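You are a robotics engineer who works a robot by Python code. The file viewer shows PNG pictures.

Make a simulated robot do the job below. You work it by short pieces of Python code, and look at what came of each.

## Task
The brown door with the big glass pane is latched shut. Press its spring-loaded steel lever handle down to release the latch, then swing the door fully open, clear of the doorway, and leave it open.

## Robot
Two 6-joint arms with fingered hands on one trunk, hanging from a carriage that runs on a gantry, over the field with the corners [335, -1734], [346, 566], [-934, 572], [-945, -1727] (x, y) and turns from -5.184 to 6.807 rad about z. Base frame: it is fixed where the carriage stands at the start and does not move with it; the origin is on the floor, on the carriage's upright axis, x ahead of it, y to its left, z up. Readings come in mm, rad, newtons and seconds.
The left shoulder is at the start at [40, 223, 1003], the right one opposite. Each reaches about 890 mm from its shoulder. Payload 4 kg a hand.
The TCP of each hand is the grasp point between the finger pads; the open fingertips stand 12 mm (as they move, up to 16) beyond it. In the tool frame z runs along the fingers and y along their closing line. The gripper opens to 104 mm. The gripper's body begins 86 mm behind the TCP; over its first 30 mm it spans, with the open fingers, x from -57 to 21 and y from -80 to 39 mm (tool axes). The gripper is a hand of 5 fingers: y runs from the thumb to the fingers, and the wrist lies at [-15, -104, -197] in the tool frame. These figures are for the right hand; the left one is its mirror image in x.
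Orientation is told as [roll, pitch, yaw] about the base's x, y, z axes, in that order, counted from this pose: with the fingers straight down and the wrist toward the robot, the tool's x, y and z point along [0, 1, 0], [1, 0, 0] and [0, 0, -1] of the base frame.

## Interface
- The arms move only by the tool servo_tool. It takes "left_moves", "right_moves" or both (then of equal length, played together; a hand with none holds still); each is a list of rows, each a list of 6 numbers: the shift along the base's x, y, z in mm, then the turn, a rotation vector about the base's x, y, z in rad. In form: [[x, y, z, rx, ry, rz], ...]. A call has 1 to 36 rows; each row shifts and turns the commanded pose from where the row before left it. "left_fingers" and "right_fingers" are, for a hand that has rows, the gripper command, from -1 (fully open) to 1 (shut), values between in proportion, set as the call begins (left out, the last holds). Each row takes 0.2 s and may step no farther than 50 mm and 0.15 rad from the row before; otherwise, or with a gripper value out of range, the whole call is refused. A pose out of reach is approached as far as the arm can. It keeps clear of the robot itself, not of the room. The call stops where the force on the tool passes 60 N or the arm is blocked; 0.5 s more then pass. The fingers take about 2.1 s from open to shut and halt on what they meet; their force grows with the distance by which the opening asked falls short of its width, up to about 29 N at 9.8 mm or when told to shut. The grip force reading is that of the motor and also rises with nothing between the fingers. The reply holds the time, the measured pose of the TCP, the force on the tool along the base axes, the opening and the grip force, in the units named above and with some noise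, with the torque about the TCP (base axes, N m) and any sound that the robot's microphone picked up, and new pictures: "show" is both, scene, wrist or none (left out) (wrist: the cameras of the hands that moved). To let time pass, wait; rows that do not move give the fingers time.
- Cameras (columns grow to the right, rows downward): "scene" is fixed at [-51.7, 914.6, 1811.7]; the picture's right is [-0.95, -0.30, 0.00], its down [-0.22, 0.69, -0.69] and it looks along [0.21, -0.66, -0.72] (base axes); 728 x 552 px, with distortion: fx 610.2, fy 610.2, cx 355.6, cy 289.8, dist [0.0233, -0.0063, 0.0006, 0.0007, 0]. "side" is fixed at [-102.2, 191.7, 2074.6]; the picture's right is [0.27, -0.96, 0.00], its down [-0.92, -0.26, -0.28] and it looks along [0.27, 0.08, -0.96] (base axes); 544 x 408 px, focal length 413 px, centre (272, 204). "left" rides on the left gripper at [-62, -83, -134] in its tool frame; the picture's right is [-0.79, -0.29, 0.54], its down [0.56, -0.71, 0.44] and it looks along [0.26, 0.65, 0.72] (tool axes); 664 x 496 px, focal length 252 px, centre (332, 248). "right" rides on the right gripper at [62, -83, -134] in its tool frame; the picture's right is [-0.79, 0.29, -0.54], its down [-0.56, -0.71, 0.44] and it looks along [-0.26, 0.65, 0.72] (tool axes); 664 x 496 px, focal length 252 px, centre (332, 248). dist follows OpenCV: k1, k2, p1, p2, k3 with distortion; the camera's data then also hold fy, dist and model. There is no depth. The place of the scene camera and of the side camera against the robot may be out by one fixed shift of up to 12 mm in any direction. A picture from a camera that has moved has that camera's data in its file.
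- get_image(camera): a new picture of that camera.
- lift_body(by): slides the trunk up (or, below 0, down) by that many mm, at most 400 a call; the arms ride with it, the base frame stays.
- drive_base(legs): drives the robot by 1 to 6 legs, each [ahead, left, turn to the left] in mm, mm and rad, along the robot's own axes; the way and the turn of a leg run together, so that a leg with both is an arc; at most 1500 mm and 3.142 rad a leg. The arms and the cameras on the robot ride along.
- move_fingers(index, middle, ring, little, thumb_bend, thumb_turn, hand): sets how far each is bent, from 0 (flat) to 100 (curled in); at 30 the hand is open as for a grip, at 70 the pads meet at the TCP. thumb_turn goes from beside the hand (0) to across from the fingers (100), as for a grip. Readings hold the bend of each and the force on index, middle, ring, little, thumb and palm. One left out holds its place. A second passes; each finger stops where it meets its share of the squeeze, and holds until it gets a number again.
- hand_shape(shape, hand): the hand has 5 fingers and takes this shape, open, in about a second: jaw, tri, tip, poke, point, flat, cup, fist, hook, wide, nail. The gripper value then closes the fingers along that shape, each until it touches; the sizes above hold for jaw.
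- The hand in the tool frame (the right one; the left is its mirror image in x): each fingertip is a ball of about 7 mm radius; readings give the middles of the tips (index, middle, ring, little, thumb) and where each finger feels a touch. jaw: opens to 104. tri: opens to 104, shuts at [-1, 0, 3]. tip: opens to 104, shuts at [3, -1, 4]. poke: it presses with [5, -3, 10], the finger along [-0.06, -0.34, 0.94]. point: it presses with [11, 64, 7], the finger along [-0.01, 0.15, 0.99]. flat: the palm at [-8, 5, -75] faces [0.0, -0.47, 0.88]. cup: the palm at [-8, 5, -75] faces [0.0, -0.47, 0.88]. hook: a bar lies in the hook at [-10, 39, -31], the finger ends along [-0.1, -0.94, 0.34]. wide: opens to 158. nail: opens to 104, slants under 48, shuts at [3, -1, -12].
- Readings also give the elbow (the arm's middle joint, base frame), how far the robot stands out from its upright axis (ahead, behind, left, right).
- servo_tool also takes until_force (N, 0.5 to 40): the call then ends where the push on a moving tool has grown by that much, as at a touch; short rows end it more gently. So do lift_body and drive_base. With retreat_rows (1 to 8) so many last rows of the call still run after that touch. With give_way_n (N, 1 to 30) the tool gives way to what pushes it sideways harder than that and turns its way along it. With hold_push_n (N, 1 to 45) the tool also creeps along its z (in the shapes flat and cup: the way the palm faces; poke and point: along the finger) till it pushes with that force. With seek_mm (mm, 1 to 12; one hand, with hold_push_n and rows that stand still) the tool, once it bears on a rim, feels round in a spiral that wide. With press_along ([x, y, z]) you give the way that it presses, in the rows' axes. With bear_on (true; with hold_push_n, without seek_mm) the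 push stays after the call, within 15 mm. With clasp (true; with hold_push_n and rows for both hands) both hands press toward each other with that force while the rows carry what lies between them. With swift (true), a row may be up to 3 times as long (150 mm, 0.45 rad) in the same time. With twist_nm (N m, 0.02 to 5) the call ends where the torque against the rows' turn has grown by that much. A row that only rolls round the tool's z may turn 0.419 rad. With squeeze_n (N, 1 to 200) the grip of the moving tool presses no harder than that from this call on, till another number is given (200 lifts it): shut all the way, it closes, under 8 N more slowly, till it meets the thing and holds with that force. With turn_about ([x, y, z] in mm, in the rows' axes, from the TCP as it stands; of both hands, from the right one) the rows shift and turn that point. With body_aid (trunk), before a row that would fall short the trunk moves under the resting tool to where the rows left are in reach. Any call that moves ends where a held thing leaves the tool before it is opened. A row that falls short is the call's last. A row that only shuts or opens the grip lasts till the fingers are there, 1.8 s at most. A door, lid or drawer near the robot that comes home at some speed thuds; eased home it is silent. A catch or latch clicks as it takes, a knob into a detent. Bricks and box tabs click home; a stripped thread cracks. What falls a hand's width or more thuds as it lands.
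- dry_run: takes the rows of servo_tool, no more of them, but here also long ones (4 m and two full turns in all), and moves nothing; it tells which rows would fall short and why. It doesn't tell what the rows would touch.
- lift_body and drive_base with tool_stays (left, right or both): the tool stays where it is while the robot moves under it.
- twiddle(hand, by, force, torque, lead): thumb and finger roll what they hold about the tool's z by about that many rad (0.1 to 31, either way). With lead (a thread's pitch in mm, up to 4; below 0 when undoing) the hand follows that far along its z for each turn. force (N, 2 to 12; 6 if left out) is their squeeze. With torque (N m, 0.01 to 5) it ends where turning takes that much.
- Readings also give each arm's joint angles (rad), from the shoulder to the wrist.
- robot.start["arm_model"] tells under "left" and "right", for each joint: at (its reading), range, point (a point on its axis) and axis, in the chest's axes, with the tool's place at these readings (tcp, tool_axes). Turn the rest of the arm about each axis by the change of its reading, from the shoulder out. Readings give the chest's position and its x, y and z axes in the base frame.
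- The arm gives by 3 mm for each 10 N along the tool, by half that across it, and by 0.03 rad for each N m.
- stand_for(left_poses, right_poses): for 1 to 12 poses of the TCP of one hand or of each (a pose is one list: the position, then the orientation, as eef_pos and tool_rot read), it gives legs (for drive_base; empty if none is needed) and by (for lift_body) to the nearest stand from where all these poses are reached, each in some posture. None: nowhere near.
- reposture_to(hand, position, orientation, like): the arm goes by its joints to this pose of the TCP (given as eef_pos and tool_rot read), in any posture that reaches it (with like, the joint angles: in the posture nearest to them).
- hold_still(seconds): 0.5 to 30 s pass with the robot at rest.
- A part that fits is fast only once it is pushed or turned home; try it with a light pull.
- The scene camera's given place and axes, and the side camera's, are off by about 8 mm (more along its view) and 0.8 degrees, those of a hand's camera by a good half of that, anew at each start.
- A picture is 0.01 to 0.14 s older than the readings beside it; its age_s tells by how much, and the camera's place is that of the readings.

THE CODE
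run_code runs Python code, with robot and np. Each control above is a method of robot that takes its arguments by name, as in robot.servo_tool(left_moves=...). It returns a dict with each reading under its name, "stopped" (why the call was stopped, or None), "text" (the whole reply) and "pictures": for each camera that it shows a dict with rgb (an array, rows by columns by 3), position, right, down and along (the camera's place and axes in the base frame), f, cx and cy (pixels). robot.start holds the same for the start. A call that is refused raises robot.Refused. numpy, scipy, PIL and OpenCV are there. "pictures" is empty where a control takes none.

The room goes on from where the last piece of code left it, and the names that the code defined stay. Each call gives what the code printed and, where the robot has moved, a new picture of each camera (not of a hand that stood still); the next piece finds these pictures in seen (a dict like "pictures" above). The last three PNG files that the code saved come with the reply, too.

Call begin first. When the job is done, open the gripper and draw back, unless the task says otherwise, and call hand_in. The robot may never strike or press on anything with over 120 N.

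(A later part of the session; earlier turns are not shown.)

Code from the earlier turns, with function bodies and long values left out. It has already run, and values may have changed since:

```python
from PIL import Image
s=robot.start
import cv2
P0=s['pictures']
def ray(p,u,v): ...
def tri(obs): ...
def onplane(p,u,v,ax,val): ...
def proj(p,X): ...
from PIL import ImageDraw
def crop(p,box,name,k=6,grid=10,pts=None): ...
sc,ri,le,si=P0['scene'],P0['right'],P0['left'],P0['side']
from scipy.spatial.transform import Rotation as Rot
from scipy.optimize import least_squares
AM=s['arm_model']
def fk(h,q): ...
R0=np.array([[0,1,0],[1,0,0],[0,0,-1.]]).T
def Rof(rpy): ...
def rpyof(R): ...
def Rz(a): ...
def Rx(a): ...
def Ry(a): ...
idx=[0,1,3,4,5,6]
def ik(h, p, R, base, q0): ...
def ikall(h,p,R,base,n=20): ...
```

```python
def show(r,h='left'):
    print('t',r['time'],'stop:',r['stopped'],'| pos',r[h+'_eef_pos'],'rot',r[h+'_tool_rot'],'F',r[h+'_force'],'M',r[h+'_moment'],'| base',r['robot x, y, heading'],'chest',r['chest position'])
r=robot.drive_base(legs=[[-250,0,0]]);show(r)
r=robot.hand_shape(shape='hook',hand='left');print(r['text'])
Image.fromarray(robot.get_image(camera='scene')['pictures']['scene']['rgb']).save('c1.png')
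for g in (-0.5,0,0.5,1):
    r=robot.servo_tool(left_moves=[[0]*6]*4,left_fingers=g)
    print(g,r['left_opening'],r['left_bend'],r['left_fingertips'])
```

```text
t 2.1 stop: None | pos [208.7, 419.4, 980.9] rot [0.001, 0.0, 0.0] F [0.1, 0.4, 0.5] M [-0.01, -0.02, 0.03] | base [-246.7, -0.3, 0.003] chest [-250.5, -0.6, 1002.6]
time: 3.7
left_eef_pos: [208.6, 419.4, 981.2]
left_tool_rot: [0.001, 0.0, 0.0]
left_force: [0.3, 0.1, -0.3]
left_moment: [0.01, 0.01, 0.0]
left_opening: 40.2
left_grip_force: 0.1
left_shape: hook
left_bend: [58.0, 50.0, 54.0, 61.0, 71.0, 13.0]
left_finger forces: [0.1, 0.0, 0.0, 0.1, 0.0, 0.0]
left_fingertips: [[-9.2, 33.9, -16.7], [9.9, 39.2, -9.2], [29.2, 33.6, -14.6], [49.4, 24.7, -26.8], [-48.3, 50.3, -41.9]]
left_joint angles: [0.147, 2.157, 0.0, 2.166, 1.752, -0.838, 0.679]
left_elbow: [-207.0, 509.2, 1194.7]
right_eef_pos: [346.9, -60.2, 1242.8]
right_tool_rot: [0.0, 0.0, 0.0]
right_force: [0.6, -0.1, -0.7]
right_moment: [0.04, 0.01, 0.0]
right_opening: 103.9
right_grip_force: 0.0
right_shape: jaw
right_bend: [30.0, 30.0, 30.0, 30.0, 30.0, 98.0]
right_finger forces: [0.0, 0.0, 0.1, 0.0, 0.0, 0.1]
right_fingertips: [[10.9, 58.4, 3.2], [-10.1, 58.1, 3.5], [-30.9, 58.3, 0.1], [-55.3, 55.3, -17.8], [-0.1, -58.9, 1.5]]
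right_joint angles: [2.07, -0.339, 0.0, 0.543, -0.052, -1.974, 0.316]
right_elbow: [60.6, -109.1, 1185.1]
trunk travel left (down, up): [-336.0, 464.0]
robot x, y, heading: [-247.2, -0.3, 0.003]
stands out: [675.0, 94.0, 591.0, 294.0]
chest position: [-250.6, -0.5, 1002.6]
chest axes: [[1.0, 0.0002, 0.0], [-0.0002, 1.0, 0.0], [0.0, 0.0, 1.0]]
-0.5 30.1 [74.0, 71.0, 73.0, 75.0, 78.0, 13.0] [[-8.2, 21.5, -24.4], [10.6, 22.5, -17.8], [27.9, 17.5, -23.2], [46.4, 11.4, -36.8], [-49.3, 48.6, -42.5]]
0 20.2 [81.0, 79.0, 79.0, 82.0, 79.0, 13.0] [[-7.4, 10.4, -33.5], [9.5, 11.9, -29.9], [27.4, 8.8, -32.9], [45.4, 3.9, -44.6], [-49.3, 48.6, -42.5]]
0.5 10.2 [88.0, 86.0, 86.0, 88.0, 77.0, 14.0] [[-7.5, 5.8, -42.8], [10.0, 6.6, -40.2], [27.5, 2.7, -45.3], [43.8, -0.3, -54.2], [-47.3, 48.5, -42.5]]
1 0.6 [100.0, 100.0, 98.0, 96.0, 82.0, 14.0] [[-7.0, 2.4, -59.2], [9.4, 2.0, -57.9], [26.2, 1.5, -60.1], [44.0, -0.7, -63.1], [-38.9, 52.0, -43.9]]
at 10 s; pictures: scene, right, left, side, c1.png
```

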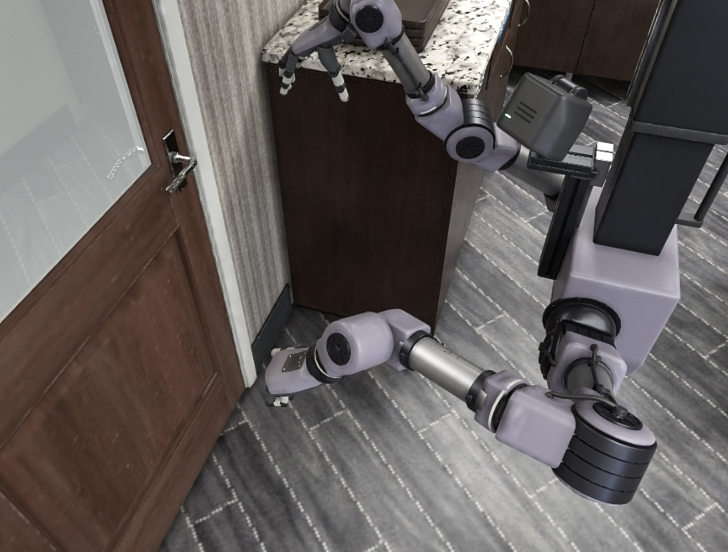

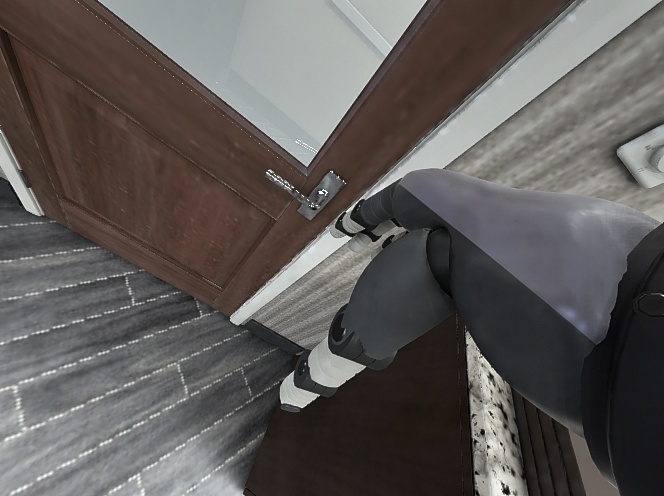

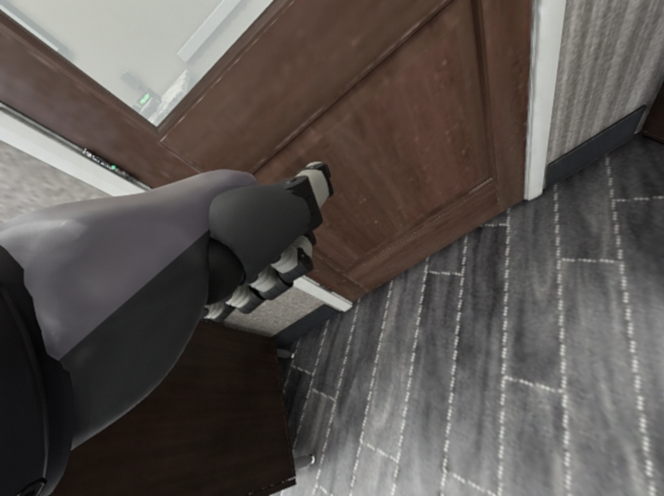

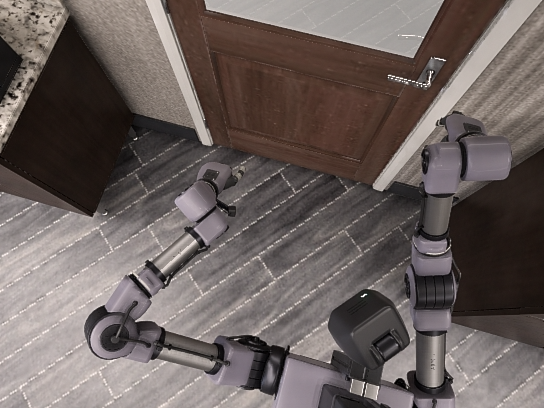

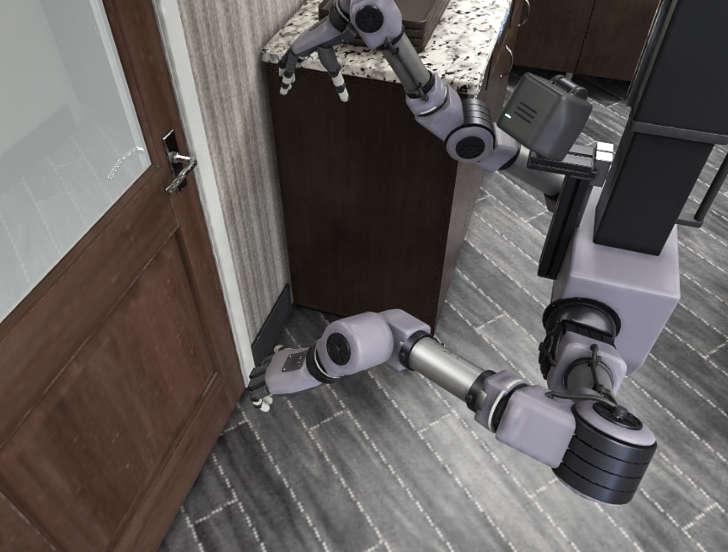

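```python
P1=seen
sc,ri,le,si=P1['scene'],P1['right'],P1['left'],P1['side']
print('cab R bottom front',onplane(sc,434,333,2,0),onplane(ri,244,492,2,0))
print('counter corner',[onplane(sc,478,84,1,y) for y in (-540,-570,-600)])
print('counter wall',tri([(sc,262,52),(ri,466,330),(P0['right'],474,406)]))
crop(si,(140,0,240,160),'c1.png',7)
crop(ri,(0,130,90,240),'c2.png',8)
crop(ri,(250,130,360,240),'c3.png',9)
H=np.array([692,750.])
def onarc(p,R,th):
    Q=Rz(-th);h=np.r_[H,0];return h+Q@(np.array(p)-h),Q@R
phi=0.9
Rg=Rof([0,-phi,0]);bar=np.array([642,25,1034.]);barT=np.array([10,39,-31.])
pg=bar-Rg@barT;print(pg)
piv=np.array([642,-56,1034.])
def pressed(a): return piv+Rx(-a)@(pg-piv),Rx(-a)@Rg
for base in [(-100,-200,-0.2,1200),(-150,-150,-0.3,1200),(-100,-120,-0.4,1200),(-100,-150,-0.3,1100),(-100,-150,-0.3,1300)]:
    print(base)
    for q,pts in ikall('left',pg,Rg,base,12):
        print('  ',q,'elbow',pts[3].round(),'wrist',pts[5].round())
        for a in (.3,.6,.8):
            q,e,pts=ik('left',*pressed(a),base,q);print('      ',a,q,round(e,1),pts[3].round())
```

```text
cab R bottom front [ 118.3 -602.4    0. ] [ 121.  -539.8    0. ]
counter corner [array([  92.8, -540. , 1057.8]), array([  95.8, -570. , 1042.2]), array([  98.8, -600. , 1026.7])]
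counter wall (array([ 745.4, -690.9,  939.6]), [38.0, 32.7, 15.3])
[642.04  15.   984.18]
(-100, -200, -0.2, 1200)
   [ 0.356  0.145  0.     1.673 -0.291 -0.526  0.394] elbow [138.  30. 891.] wrist [ 423.   30. 1025.]
       0.3 [ 0.332  0.123  0.     1.618 -0.349 -0.447  0.738] 0.0 [129.  24. 887.]
       0.6 [ 0.319  0.086  0.     1.556 -0.442 -0.373  1.101] 0.0 [123.  12. 884.]
       0.8 [ 0.316  0.057  0.     1.513 -0.529 -0.328  1.363] 0.0 [120.   3. 883.]
(-150, -150, -0.3, 1200)
   [ 0.433  0.175  0.     1.508 -0.483 -0.487  0.602] elbow [134.  58. 905.] wrist [ 423.   30. 1025.]
       0.3 [ 0.413  0.16   0.     1.443 -0.584 -0.41   1.001] 0.0 [127.  55. 901.]
       0.6 [ 0.405  0.136  0.     1.366 -0.745 -0.339  1.449] 0.0 [123.  48. 899.]
       0.8 [ 0.406  0.118  0.     1.312 -0.887 -0.301  1.78 ] 0.0 [122.  42. 898.]
(-100, -120, -0.4, 1200)
   [ 0.232  0.245  0.     1.769 -0.577 -0.628  0.745] elbow [154. 105. 882.] wrist [ 423.   30. 1025.]
       0.3 [ 0.21   0.222  0.     1.706 -0.667 -0.554  1.128] 0.0 [145. 101. 878.]
       0.6 [ 0.204  0.184  0.     1.636 -0.785 -0.488  1.522] 0.0 [139.  89. 875.]
       0.8 [ 0.208  0.154  0.     1.589 -0.876 -0.453  1.79 ] 0.0 [136.  79. 874.]
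   [-1.089  2.493  0.     1.849 -0.18  -1.379  2.883] elbow [ 341.  161. 1300.] wrist [ 423.   30. 1025.]
       0.3 [-1.031  2.425  0.     1.918 -0.216 -1.332  3.002] 52.3 [ 331.  185. 1307.]
       0.6 [-0.866  2.19   0.     2.048 -0.315 -1.197  3.002] 121.3 [ 291.  261. 1306.]
       0.8 [-0.74   1.959  0.     2.111 -0.377 -1.062  3.002] 157.5 [ 249.  320. 1276.]
(-100, -150, -0.3, 1100)
   [-0.832  2.519  0.     1.898 -0.177 -1.169  2.797] elbow [ 280.  176. 1266.] wrist [ 423.   30. 1025.]
       0.3 [-0.829  2.495  0.     1.939 -0.18  -1.174  3.002] 31.9 [ 278.  183. 1263.]
       0.6 [-0.689  2.288  0.     2.068 -0.233 -1.078  3.002] 101.2 [ 240.  250. 1255.]
       0.8 [-0.584  2.085  0.     2.138 -0.27  -0.984  3.002] 138.4 [ 206.  302. 1224.]
   [ 0.467  0.169  0.     1.874 -0.289 -0.857  0.352] elbow [193.  53. 811.] wrist [ 423.   30. 1025.]
       0.3 [ 0.425  0.143  0.     1.844 -0.326 -0.784  0.674] 0.0 [179.  48. 802.]
       0.6 [ 0.399  0.094  0.     1.805 -0.381 -0.715  0.989] 0.0 [167.  35. 796.]
       0.8 [ 0.39   0.054  0.     1.776 -0.426 -0.672  1.197] 0.0 [161.  22. 794.]
(-100, -150, -0.3, 1300)
   [ 0.212  0.203  0.     1.414 -1.075 -0.281  1.269] elbow [121.  88. 977.] wrist [ 423.   30. 1025.]
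       0.3 [ 0.208  0.224  0.     1.321 -1.396 -0.238  1.922] 0.0 [121.  95. 978.]
       0.6 [ 0.216  0.224  0.     1.249 -1.688 -0.228  2.52 ] 0.0 [124.  94. 979.]
       0.8 [ 0.227  0.21   0.     1.21  -1.837 -0.234  2.858] 0.0 [126.  89. 979.]
   [ 0.2    0.447  0.     1.691  2.757  0.482 -2.348] elbow [ 135.  166. 1002.] wrist [ 423.   30. 1025.]
       0.3 [ 0.194  0.4    0.     1.638  2.676  0.423 -2.007] 0.0 [131. 152. 995.]
       0.6 [ 0.199  0.339  0.     1.588  2.576  0.374 -1.664] 0.0 [128. 133. 988.]
       0.8 [ 0.207  0.294  0.     1.559  2.502  0.349 -1.434] 0.0 [126. 118. 984.]
at 10 s; pictures: c1.png, c2.png, c3.png
```

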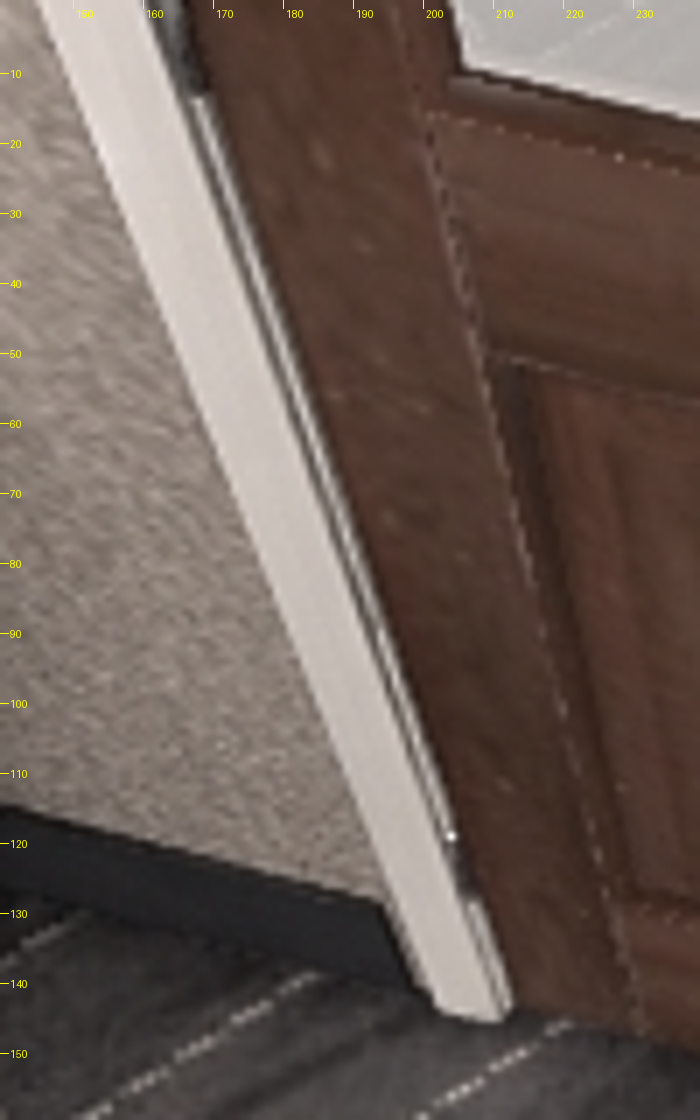

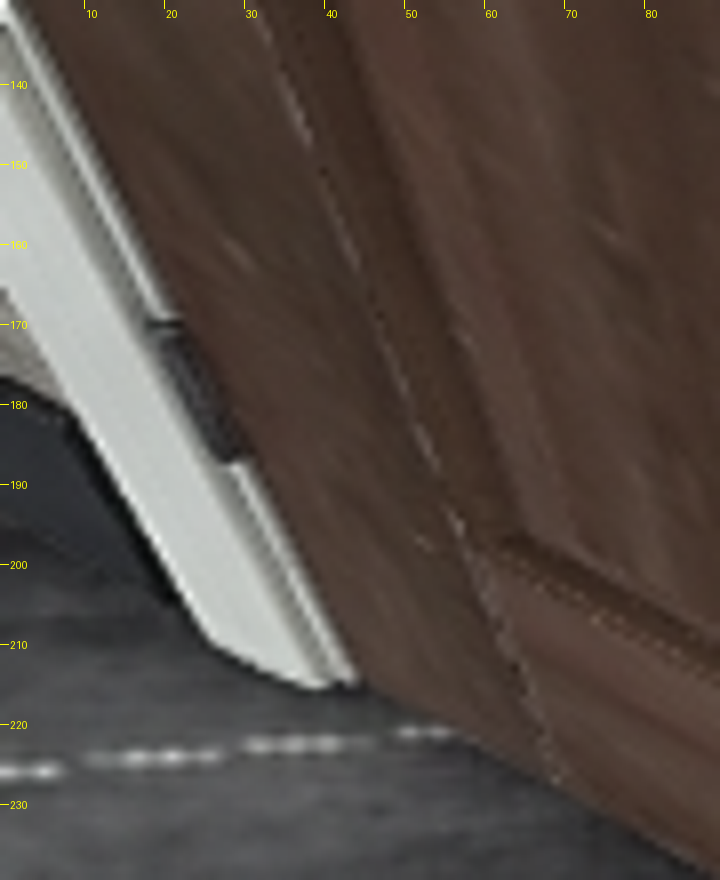

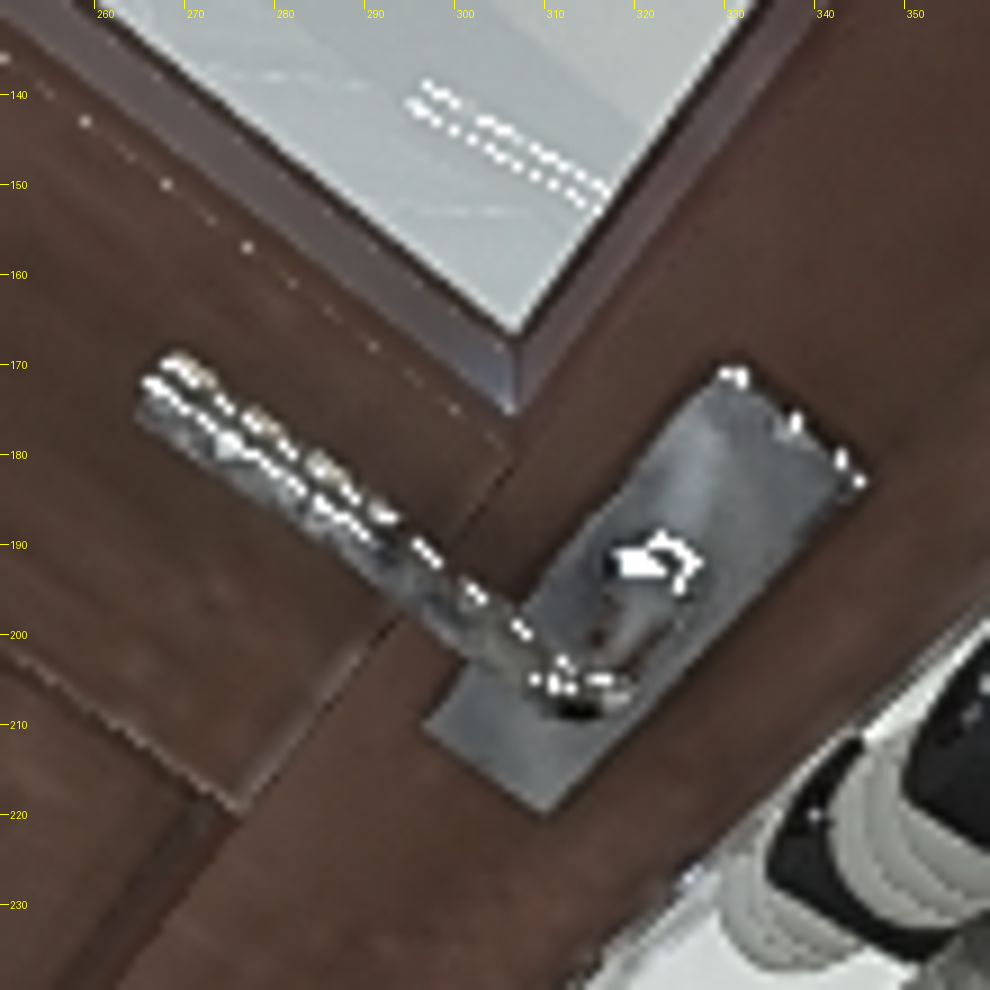

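```python
for q in ([-0.5,0.05,0,2.0,0,-1.0,0],[-0.3,0.08,0,1.2,0,-0.4,0],[-0.6,0.08,0,1.9,0,-0.66,0],[-0.4,0.1,0,1.5,0,-0.6,0]):
    p,R,pts=fk('right',q);print(q,p.round(),rpyof(R),'elbow',pts[3].round(),'wrist',pts[5].round())
def doorframe(X,th):
    # returns (radial distance along the door, distance out of the pull-side face)
    d=np.array(X)[...,:2]-H
    u=np.array([-np.sin(th),-np.cos(th)]);n=np.array([-np.cos(th),np.sin(th)])
    return np.stack([d@u,d@n],-1)
q=np.array([0.45,0.17,0,1.7,-0.4,-0.8,0.45])
for th,b in [(0,(-130,-170,-0.3)),(10,(-130,-170,-0.3)),(10,(-330,-150,-0.3)),(25,(-330,-150,-0.3)),(25,(-520,-50,-0.3)),(40,(-520,-50,-0.3)),(40,(-650,150,-0.4)),(55,(-650,150,-0.4)),(55,(-720,330,-0.4)),(70,(-720,330,-0.4)),(70,(-720,520,-0.4)),(85,(-720,520,-0.4)),(85,(-600,550,-0.2)),(100,(-600,550,-0.2))]:
    p,R=onarc(pg,Rg,np.radians(th));q,e,pts=ik('left',p,R,(*b,1120),q)
    print(th,b,q,round(e,1),'elbow',pts[3].round(),'base in door frame',doorframe(b[:2],np.radians(th)).round())
```

```text
[-0.5, 0.05, 0, 2.0, 0, -1.0, 0] [ 284. -290. -576.] [-0.044  0.146  0.018] elbow [ -98. -240. -316.] wrist [ 209. -298. -366.]
[-0.3, 0.08, 0, 1.2, 0, -0.4, 0] [ 267. -323. -758.] [-0.077  0.146  0.012] elbow [ -32. -251. -337.] wrist [ 192. -324. -547.]
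[-0.6, 0.08, 0, 1.9, 0, -0.66, 0] [ 266. -301. -607.] [-0.066  0.007  0.045] elbow [-129. -251. -300.] wrist [ 164. -307. -408.]
[-0.4, 0.1, 0, 1.5, 0, -0.6, 0] [ 273. -326. -699.] [-0.093  0.147  0.025] elbow [ -65. -257. -327.] wrist [ 199. -325. -488.]
0 (-130, -170, -0.3) [ 0.478  0.241  0.     1.743 -0.264 -0.745  0.417] 0.0 elbow [171.  56. 837.] base in door frame [920. 822.]
10 (-130, -170, -0.3) [ 0.053  0.598  0.     2.224 -0.084 -0.79   0.659] 0.0 elbow [ 75. 203. 838.] base in door frame [1049.  650.]
10 (-330, -150, -0.3) [ 0.656  0.322  0.     1.46   0.144 -0.581  0.131] 0.0 elbow [ 19.  89. 880.] base in door frame [1064.  850.]
25 (-330, -150, -0.3) [-0.16   1.193  0.     1.865 -0.501 -0.142  1.67 ] 10.4 elbow [-122.  354.  990.] base in door frame [1248.  546.]
25 (-520, -50, -0.3) [ 0.758  0.51   0.     1.021 -1.779  0.49   2.202] 0.0 elbow [-148.  244.  923.] base in door frame [1237.  760.]
40 (-520, -50, -0.3) [ 0.131  1.052  0.     1.467 -0.726  0.499  1.782] 0.0 elbow [-278.  421.  955.] base in door frame [1392.  414.]
40 (-650, 150, -0.4) [ 0.692  0.56   0.     1.091 -1.575  0.623  2.083] 0.0 elbow [-262.  427.  915.] base in door frame [1322.  642.]
55 (-650, 150, -0.4) [ 0.161  1.074  0.     1.338 -0.603  0.768  1.665] 0.0 elbow [-357.  597.  963.] base in door frame [1443.  278.]
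55 (-720, 330, -0.4) [ 0.67   0.558  0.     1.121 -1.412  0.846  1.964] 0.0 elbow [-336.  608.  910.] base in door frame [1398.  466.]
70 (-720, 330, -0.4) [ 0.469  0.932  0.     1.02  -0.827  1.263  1.691] 0.0 elbow [-378.  728.  951.] base in door frame [1470.   88.]
70 (-720, 520, -0.4) [ 0.58   0.593  0.     1.253 -1.275  1.045  1.946] 0.0 elbow [-354.  816.  898.] base in door frame [1406.  267.]
85 (-720, 520, -0.4) [ 0.658  0.867  0.     0.797 -0.94   1.649  1.648] 0.0 elbow [-347.  889.  962.] base in door frame [1427. -106.]
85 (-600, 550, -0.2) [ 0.45   0.723  0.     1.357 -0.965  1.443  1.862] 0.0 elbow [-335.  956.  901.] base in door frame [1305.  -87.]
100 (-600, 550, -0.2) [ 0.704  0.865  0.     0.74  -0.949  2.007  1.622] 55.4 elbow [-300.  984.  969.] base in door frame [1238. -421.]
at 10 s; pictures: none, as the robot has not moved
```

```python
def state():
    return robot.hold_still(seconds=0.5)
def rows_to(p0,R0_,p1,R1,step=35,rstep=0.1,n=None):
    d=np.array(p1,float)-np.array(p0,float);w=Rot.from_matrix(R1@R0_.T).as_rotvec()
    if n is None: n=int(max(1,np.ceil(np.linalg.norm(d)/step),np.ceil(np.linalg.norm(w)/rstep)))
    return [[float(x) for x in np.r_[d/n,w/n]]]*n
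def pose(r,h='left'): return np.array(r[h+'_eef_pos']),Rof(r[h+'_tool_rot'])
r=state()
p,R=pose(r,'right')
w1=np.array([260,-280,950.]);w2=np.array([50,-290,450.])
rr=rows_to(p,R,w1,R0,45)+rows_to(w1,R0,w2,R0,45)
print(len(rr));print(robot.dry_run(right_moves=rr)['text'])
q=np.array(r['right_joint angles']);pp=p.copy()
for row in rr:
    pp=pp+row[:3];q,e,pts=ik('right',pp,R0,(-250,0,0,1003),q);print(pp.round(),q,round(e,1),pts[3].round())
```

```text
22
right hand would fall short: row 1, 2, 3, 4, 5, 6, 7, 8, 9, 10, 11, 12, 13, 14, 15, 16, 17, 18, 19, 20, 21, 22 (row 1: joint 5 at its end (1 is at the shoulder); short by 34.0 mm and 0.0 rad; another posture of the arm reaches the last pose; with body_aid the robot looks for a place from which the rows are in reach)
right fingertips at the last pose, as now bent (base frame): [[108.0, -279.0, 447.0], [109.0, -300.0, 446.0], [109.0, -321.0, 450.0], [105.0, -345.0, 468.0], [-9.0, -290.0, 448.0]]
[ 337.  -85. 1210.] [ 1.985 -0.319  0.     0.638 -0.085 -2.007  0.27 ] 25.4 [  77. -115. 1162.]
[ 328. -109. 1178.] [ 1.903 -0.296  0.     0.71  -0.115 -2.007  0.224] 51.6 [  91. -123. 1139.]
[ 318. -134. 1145.] [ 1.75  -0.285  0.     0.901 -0.186 -2.007  0.16 ] 74.6 [ 110. -126. 1092.]
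[ 308. -158. 1113.] [ 1.452 -0.345  0.     1.335 -0.397 -2.007  0.024] 88.7 [ 115. -107.  995.]
[ 299. -182. 1080.] [ 1.271 -0.387  0.     1.579 -0.528 -2.007 -0.09 ] 93.5 [103. -93. 938.]
[ 289. -207. 1048.] [ 1.148 -0.39   0.     1.73  -0.577 -2.007 -0.166] 94.9 [ 93. -92. 900.]
[ 279. -231. 1015.] [ 1.043 -0.364  0.     1.844 -0.572 -2.007 -0.212] 95.2 [  83. -101.  867.]
[ 270. -256.  983.] [ 0.945 -0.305  0.     1.936 -0.514 -2.007 -0.226] 94.9 [  74. -120.  835.]
[ 260. -280.  950.] [ 0.843 -0.188  0.     2.016 -0.364 -2.007 -0.182] 93.3 [  63. -159.  801.]
[ 244. -281.  912.] [ 0.719 -0.197  0.     2.125 -0.358 -2.007 -0.197] 83.6 [  35. -156.  769.]
[ 228. -282.  873.] [ 0.587 -0.122  0.     2.226 -0.227 -2.007 -0.135] 71.3 [   4. -181.  735.]
[ 212. -282.  835.] [ 0.409  0.497  0.     2.436  0.621 -2.007  0.47 ] 40.3 [ -62. -387.  738.]
[ 195. -283.  796.] [ 0.314  0.345  0.     2.446  0.41  -2.007  0.324] 27.6 [ -81. -339.  704.]
[ 179. -284.  758.] [ 0.243  0.157  0.     2.442  0.169 -2.007  0.139] 10.1 [ -99. -277.  680.]
[ 163. -285.  719.] [ 0.131  0.115  0.     2.454  0.107 -1.934  0.095] 0.0 [-135. -263.  668.]
[ 147. -285.  681.] [-0.018  0.121  0.     2.453  0.098 -1.784  0.096] 0.0 [-186. -265.  661.]
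[ 131. -286.  642.] [-0.156  0.123  0.     2.43   0.085 -1.624  0.093] 0.0 [-233. -265.  661.]
[ 115. -287.  604.] [-0.277  0.119  0.     2.388  0.072 -1.463  0.088] 0.0 [-274. -264.  666.]
[  98. -288.  565.] [-0.376  0.113  0.     2.328  0.061 -1.304  0.08 ] 0.0 [-308. -262.  674.]
[  82. -288.  527.] [-0.455  0.105  0.     2.253  0.052 -1.15   0.072] 0.0 [-333. -259.  682.]
[  66. -289.  488.] [-0.512  0.096  0.     2.162  0.045 -1.003  0.063] 0.0 [-351. -256.  690.]
[  50. -290.  450.] [-0.55   0.087  0.     2.059  0.042 -0.862  0.053] 0.0 [-363. -253.  695.]
at 11 s; pictures: scene, side
```

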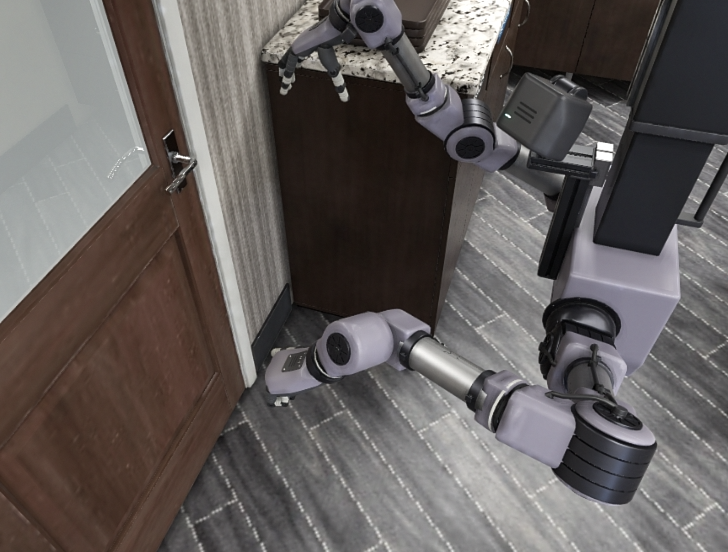

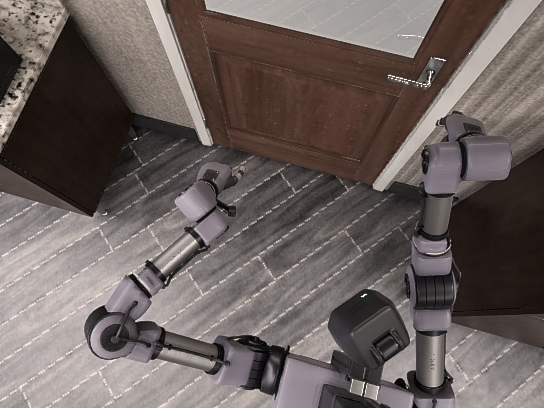

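```python
def baseof(r):
    c=r['chest position'];ax=r['chest axes'][0];return (c[0],c[1],float(np.arctan2(ax[1],ax[0])),c[2])
def jrows(h,qs,base,step=40,rstep=0.11,verbose=True):
    B=Rz(base[2]);o=np.array([base[0],base[1],base[3]])
    W=[]
    for a,b in zip(qs[:-1],qs[1:]):
        for t in np.linspace(0,1,200)[1:]:
            q=np.array(a)*(1-t)+np.array(b)*t;p,R,pts=fk(h,q);W.append((B@p+o,B@R,pts@B.T+o))
    p,R,_=fk(h,qs[0]);p=B@p+o;R=B@R;rows=[]
    for i,(pp,RR,pts) in enumerate(W):
        w=Rot.from_matrix(RR@R.T).as_rotvec()
        if np.linalg.norm(pp-p)>step or np.linalg.norm(w)>rstep or i==len(W)-1:
            rows.append([float(x) for x in np.r_[pp-p,w]]);p,R=pp,RR
            if verbose and (len(rows)%3==0 or i==len(W)-1): print(pp.round(),rpyof(RR),'elbow',pts[3].round(),'wrist',pts[5].round())
    return rows
rr=jrows('right',[r['right_joint angles'],[0.9,-0.05,0,1.7,0,-1.8,0],[0.0,0.04,0,2.1,0,-1.4,0],[-0.45,0.05,0,1.6,0,-0.7,0]],baseof(r),step=42)
print(len(rr));print(robot.dry_run(right_moves=rr)['text'])
```

```text
[ 414. -108. 1143.] [ 0.085 -0.036  0.044] elbow [ 115. -138. 1081.] wrist [ 304. -144. 1334.]
[ 438. -164. 1033.] [ 0.108 -0.083  0.042] elbow [ 128. -166.  969.] wrist [ 319. -205. 1218.]
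[ 417. -223.  919.] [ 0.064 -0.136  0.032] elbow [  99. -195.  852.] wrist [ 288. -255. 1099.]
[ 376. -255.  804.] [ 0.023 -0.132  0.017] elbow [  34. -213.  759.] wrist [ 247. -277.  985.]
[ 315. -272.  691.] [-0.003 -0.095 -0.001] elbow [ -58. -224.  693.] wrist [ 192. -287.  878.]
[ 223. -286.  604.] [-0.038 -0.057  0.002] elbow [-173. -236.  659.] wrist [ 108. -294.  795.]
[ 170. -291.  487.] [-0.043  0.036  0.006] elbow [-236. -239.  658.] wrist [  73. -298.  688.]
[  91. -294.  385.] [-0.045  0.124  0.009] elbow [-290. -240.  667.] wrist [  12. -301.  594.]
[   2. -297.  315.] [-0.046  0.196  0.013] elbow [-333. -241.  680.] wrist [ -62. -304.  529.]
27
every row is in reach
right fingertips at the last pose, as now bent (base frame): [[58.0, -286.0, 300.0], [59.0, -307.0, 299.0], [61.0, -327.0, 304.0], [61.0, -350.0, 324.0], [-56.0, -298.0, 324.0]]
at 11 s; pictures: scene, side
```

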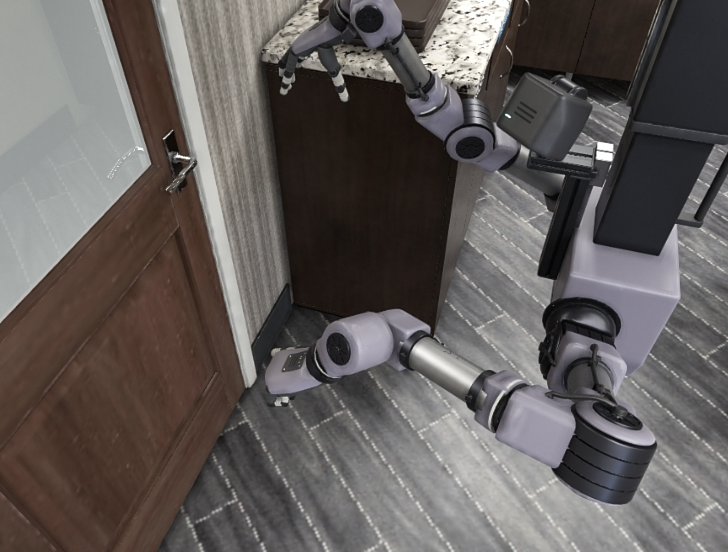

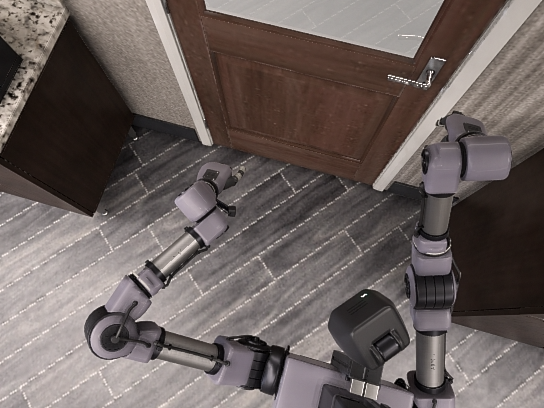

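```python
r=robot.servo_tool(right_moves=rr);show(r,'right');print(r['right_joint angles'],r['stands out'])
r=robot.servo_tool(left_moves=[[0]*6]*4,left_fingers=-1)
bs=(-130,-170,-0.3,1080)
ppre=pg+[-110,0,80]
qpre,e,pts=ik('left',ppre,Rg,bs,[0.45,0.17,0,1.7,-0.4,-0.8,0.45]);print(qpre,e)
lr=jrows('left',[r['left_joint angles'],qpre],baseof(r),step=35)
print(len(lr));print(robot.dry_run(left_moves=lr)['text'])
```

```text
t 16.8 stop: None | pos [1.5, -296.0, 314.9] rot [-0.044, 0.197, 0.012] F [0.4, 0.1, -0.3] M [-0.02, -0.03, 0.0] | base [-247.2, -0.3, 0.003] chest [-250.4, -0.4, 1002.6]
[-0.45, 0.051, 0.0, 1.6, 0.002, -0.702, 0.002] [524.0, 147.0, 591.0, 358.0]
[ 0.566  0.229  0.     2.228 -0.174 -1.298  0.248] 4.870312728245708e-13
[258. 439. 964.] [ 0.102 -0.288 -0.168] elbow [-187.  566. 1031.] wrist [ 103.  461. 1124.]
[308. 429. 966.] [ 0.21  -0.606 -0.184] elbow [-124.  528.  866.] wrist [ 109.  439. 1067.]
[332. 396. 981.] [ 0.142 -0.862  0.067] elbow [-39. 391. 754.] wrist [ 115.  368. 1031.]
[327. 372. 987.] [-0.  -0.9  0.3] elbow [ -6. 301. 736.] wrist [ 113.  321. 1028.]
11
every row is in reach
left fingertips at the last pose, as now bent (base frame): [[336.0, 366.0, 1022.0], [339.0, 387.0, 1022.0], [326.0, 403.0, 1020.0], [302.0, 415.0, 1023.0], [339.0, 325.0, 1051.0]]
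at 18 s; pictures: scene, right, left, side
```

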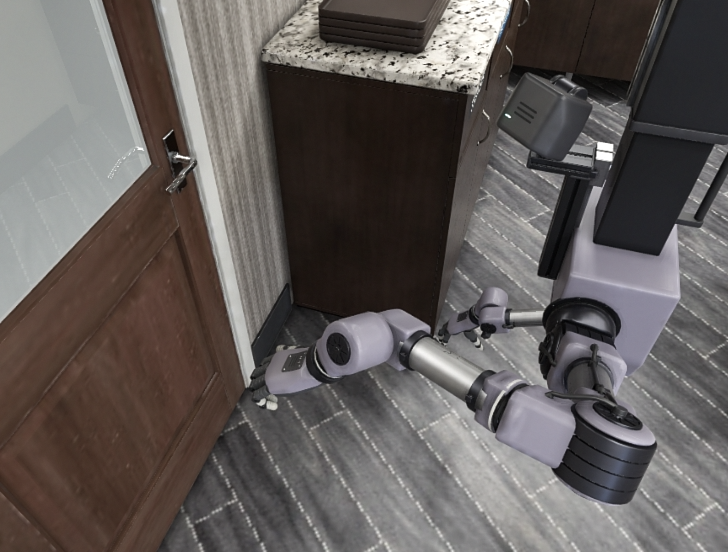

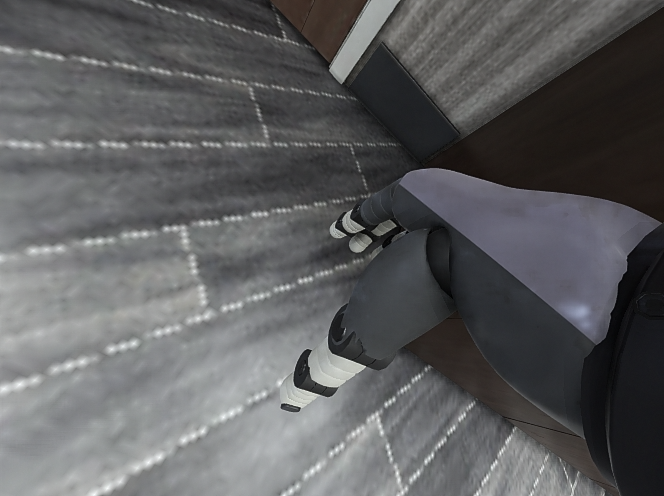

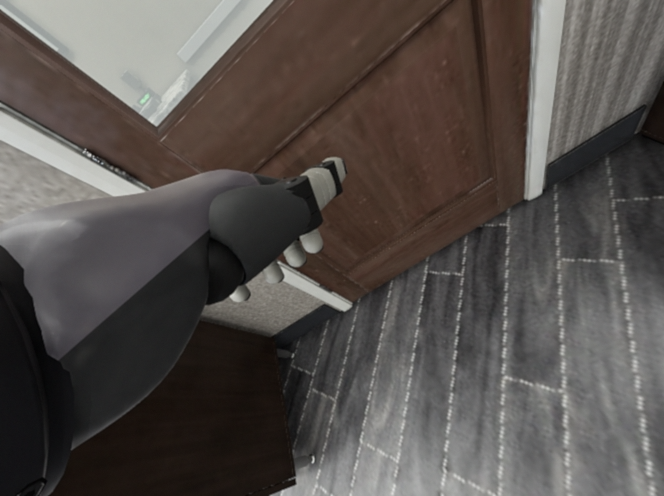

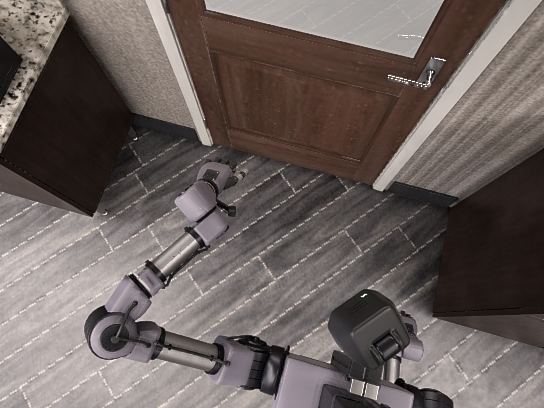

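```python
r=robot.lift_body(by=77)
rr=jrows('right',[r['right_joint angles'],[-0.5,0.04,0,1.15,0,-0.5,0]],baseof(r),step=35)
d=robot.dry_run(right_moves=rr)['text'];print(d)
if d.startswith('every'):
    r=robot.servo_tool(right_moves=rr);show(r,'right');print(r['right_joint angles'],r['stands out'])
r=robot.servo_tool(left_moves=lr);show(r);print(r['left_joint angles'],r['stands out'],r['left_bend'],r['left_fingertips'])
```

```text
[ -82. -298.  327.] [-0.042  0.343  0.005] elbow [-340. -239.  760.] wrist [-114. -305.  548.]
[-179. -298.  281.] [-0.04   0.485  0.001] elbow [-348. -237.  763.] wrist [-179. -305.  504.]
[-186. -298.  278.] [-0.04   0.496  0.   ] elbow [-348. -237.  763.] wrist [-184. -305.  501.]
every row is in reach
right fingertips at the last pose, as now bent (base frame): [[-137.0, -288.0, 248.0], [-137.0, -309.0, 247.0], [-134.0, -329.0, 251.0], [-129.0, -353.0, 270.0], [-240.0, -299.0, 305.0]]
t 21.7 stop: None | pos [-188.1, -299.6, 278.6] rot [-0.045, 0.489, 0.003] F [0.4, -0.5, -0.9] M [-0.02, -0.01, -0.03] | base [-247.2, -0.3, 0.003] chest [-249.8, 0.1, 1079.7]
[-0.504, 0.04, 0.0, 1.152, -0.009, -0.492, 0.002] [537.0, 168.0, 591.0, 360.0]
t 24.4 stop: None | pos [326.2, 372.0, 1064.9] rot [-0.002, -0.902, 0.304] F [0.0, 0.9, -1.0] M [0.01, 0.02, 0.0] | base [-247.2, -0.3, 0.003] chest [-250.9, 1.0, 1079.7]
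[0.562, 0.23, 0.0, 2.229, -0.175, -1.295, 0.253] [607.0, 168.0, 430.0, 360.0] [60.0, 53.0, 58.0, 68.0, 77.0, 14.0] [[-9.1, 33.3, -16.4], [10.2, 36.8, -9.8], [29.3, 30.7, -14.4], [47.7, 22.1, -30.5], [-49.0, 48.5, -42.0]]
at 24 s; pictures: scene, right, left, side
```

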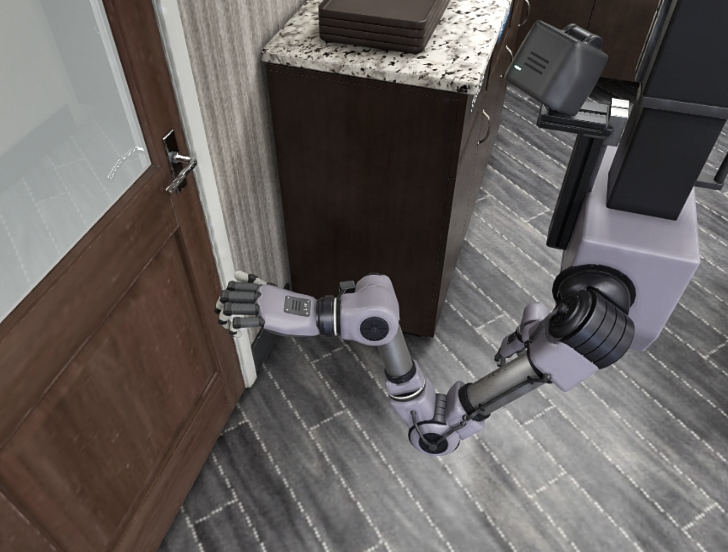

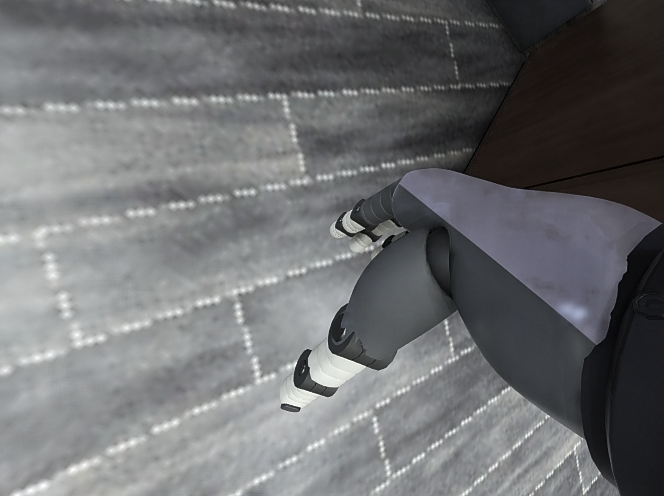

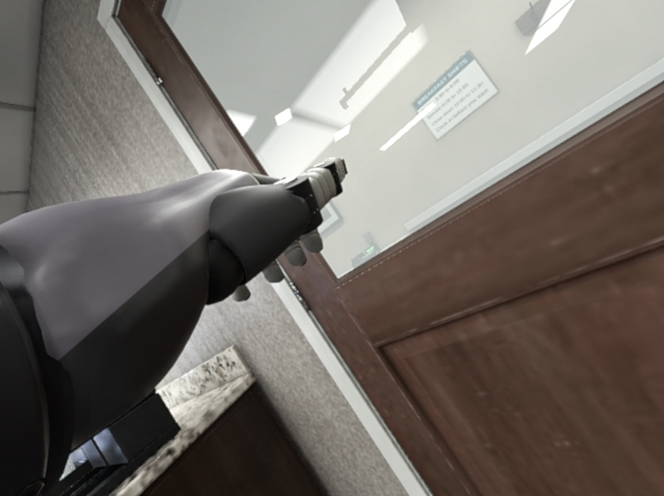

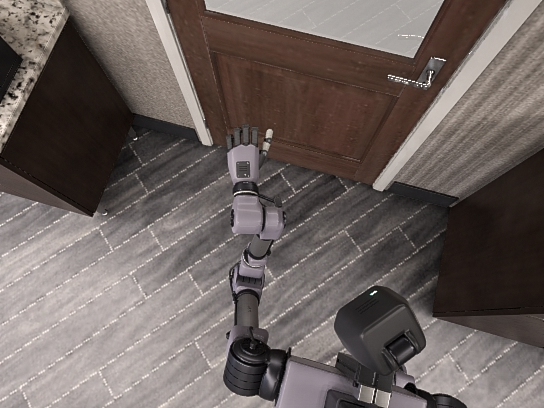

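```python
r=robot.drive_base(legs=[[120,-170,0],[0,0,-0.3]]);show(r)
P2={k:robot.get_image(camera=k)['pictures'][k] for k in ('left','scene','side')}
crop(P2['left'],(180,120,480,400),'c1.png',4,20,pts=[[641,55,1034],[643,-56,1034],[691,-56,1034]])
```

```text
t 27.1 stop: None | pos [530.6, 15.9, 1063.3] rot [-0.002, -0.9, 0.002] F [-0.4, -0.2, 0.2] M [0.03, 0.01, 0.01] | base [-128.6, -169.9, -0.3] chest [-130.3, -171.0, 1080.5]
at 27 s; pictures: scene, right, left, side, c1.png
```

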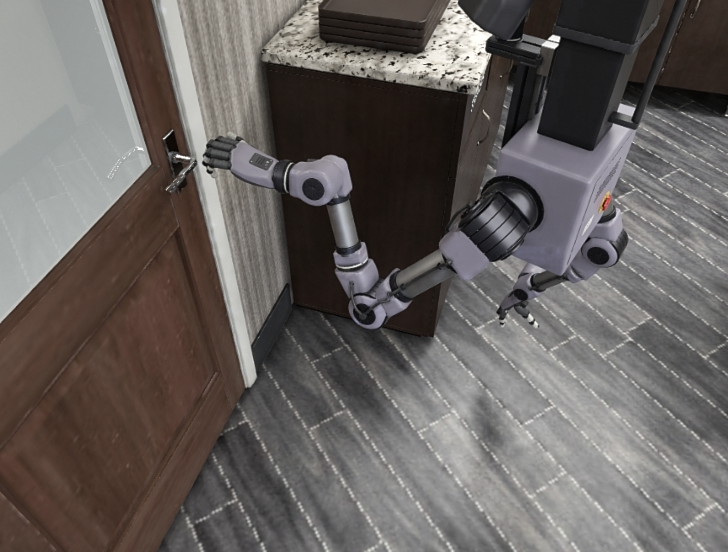

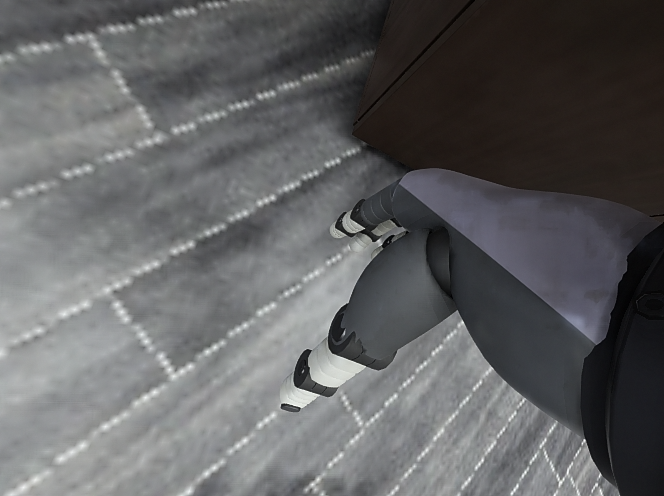

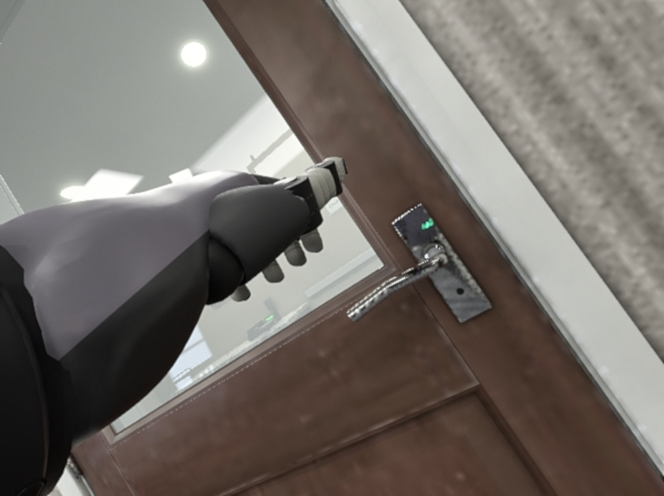

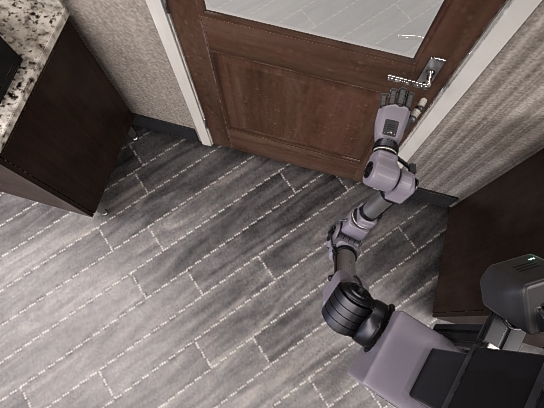

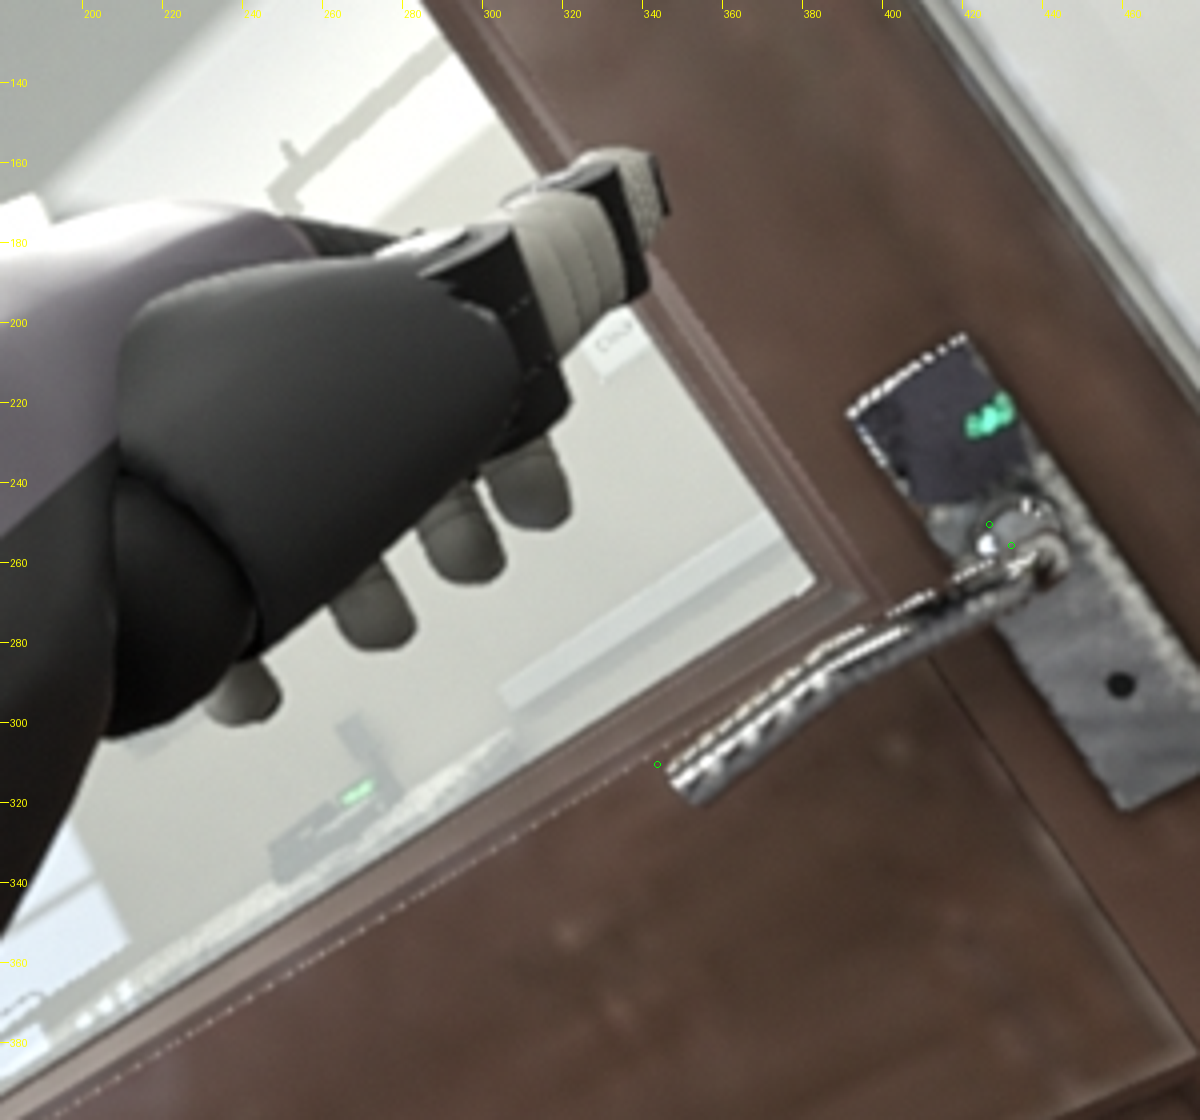

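```python
p,R=pose(r)
r=robot.servo_tool(left_moves=rows_to(p,R,p+[10,110,30],R,30)+[[0]*6]*2,show='wrist');show(r)
La=P2['left'];Lb=robot.get_image(camera='left')['pictures']['left']
crop(La,(330,190,510,340),'c1.png',6,10)
uv=proj(Lb,[660,-10,1034]);b=(int(uv[0]-100),int(uv[1]-90),int(uv[0]+100),int(uv[1]+80))
crop(Lb,b,'c2.png',6,10)
```

```text
t 28.9 stop: None | pos [541.8, 124.8, 1093.1] rot [-0.004, -0.9, 0.002] F [0.1, -0.4, 0.2] M [0.0, -0.03, 0.01] | base [-128.6, -169.9, -0.3] chest [-130.3, -171.0, 1080.5]
at 29 s; pictures: scene, left, side, c1.png, c2.png
```

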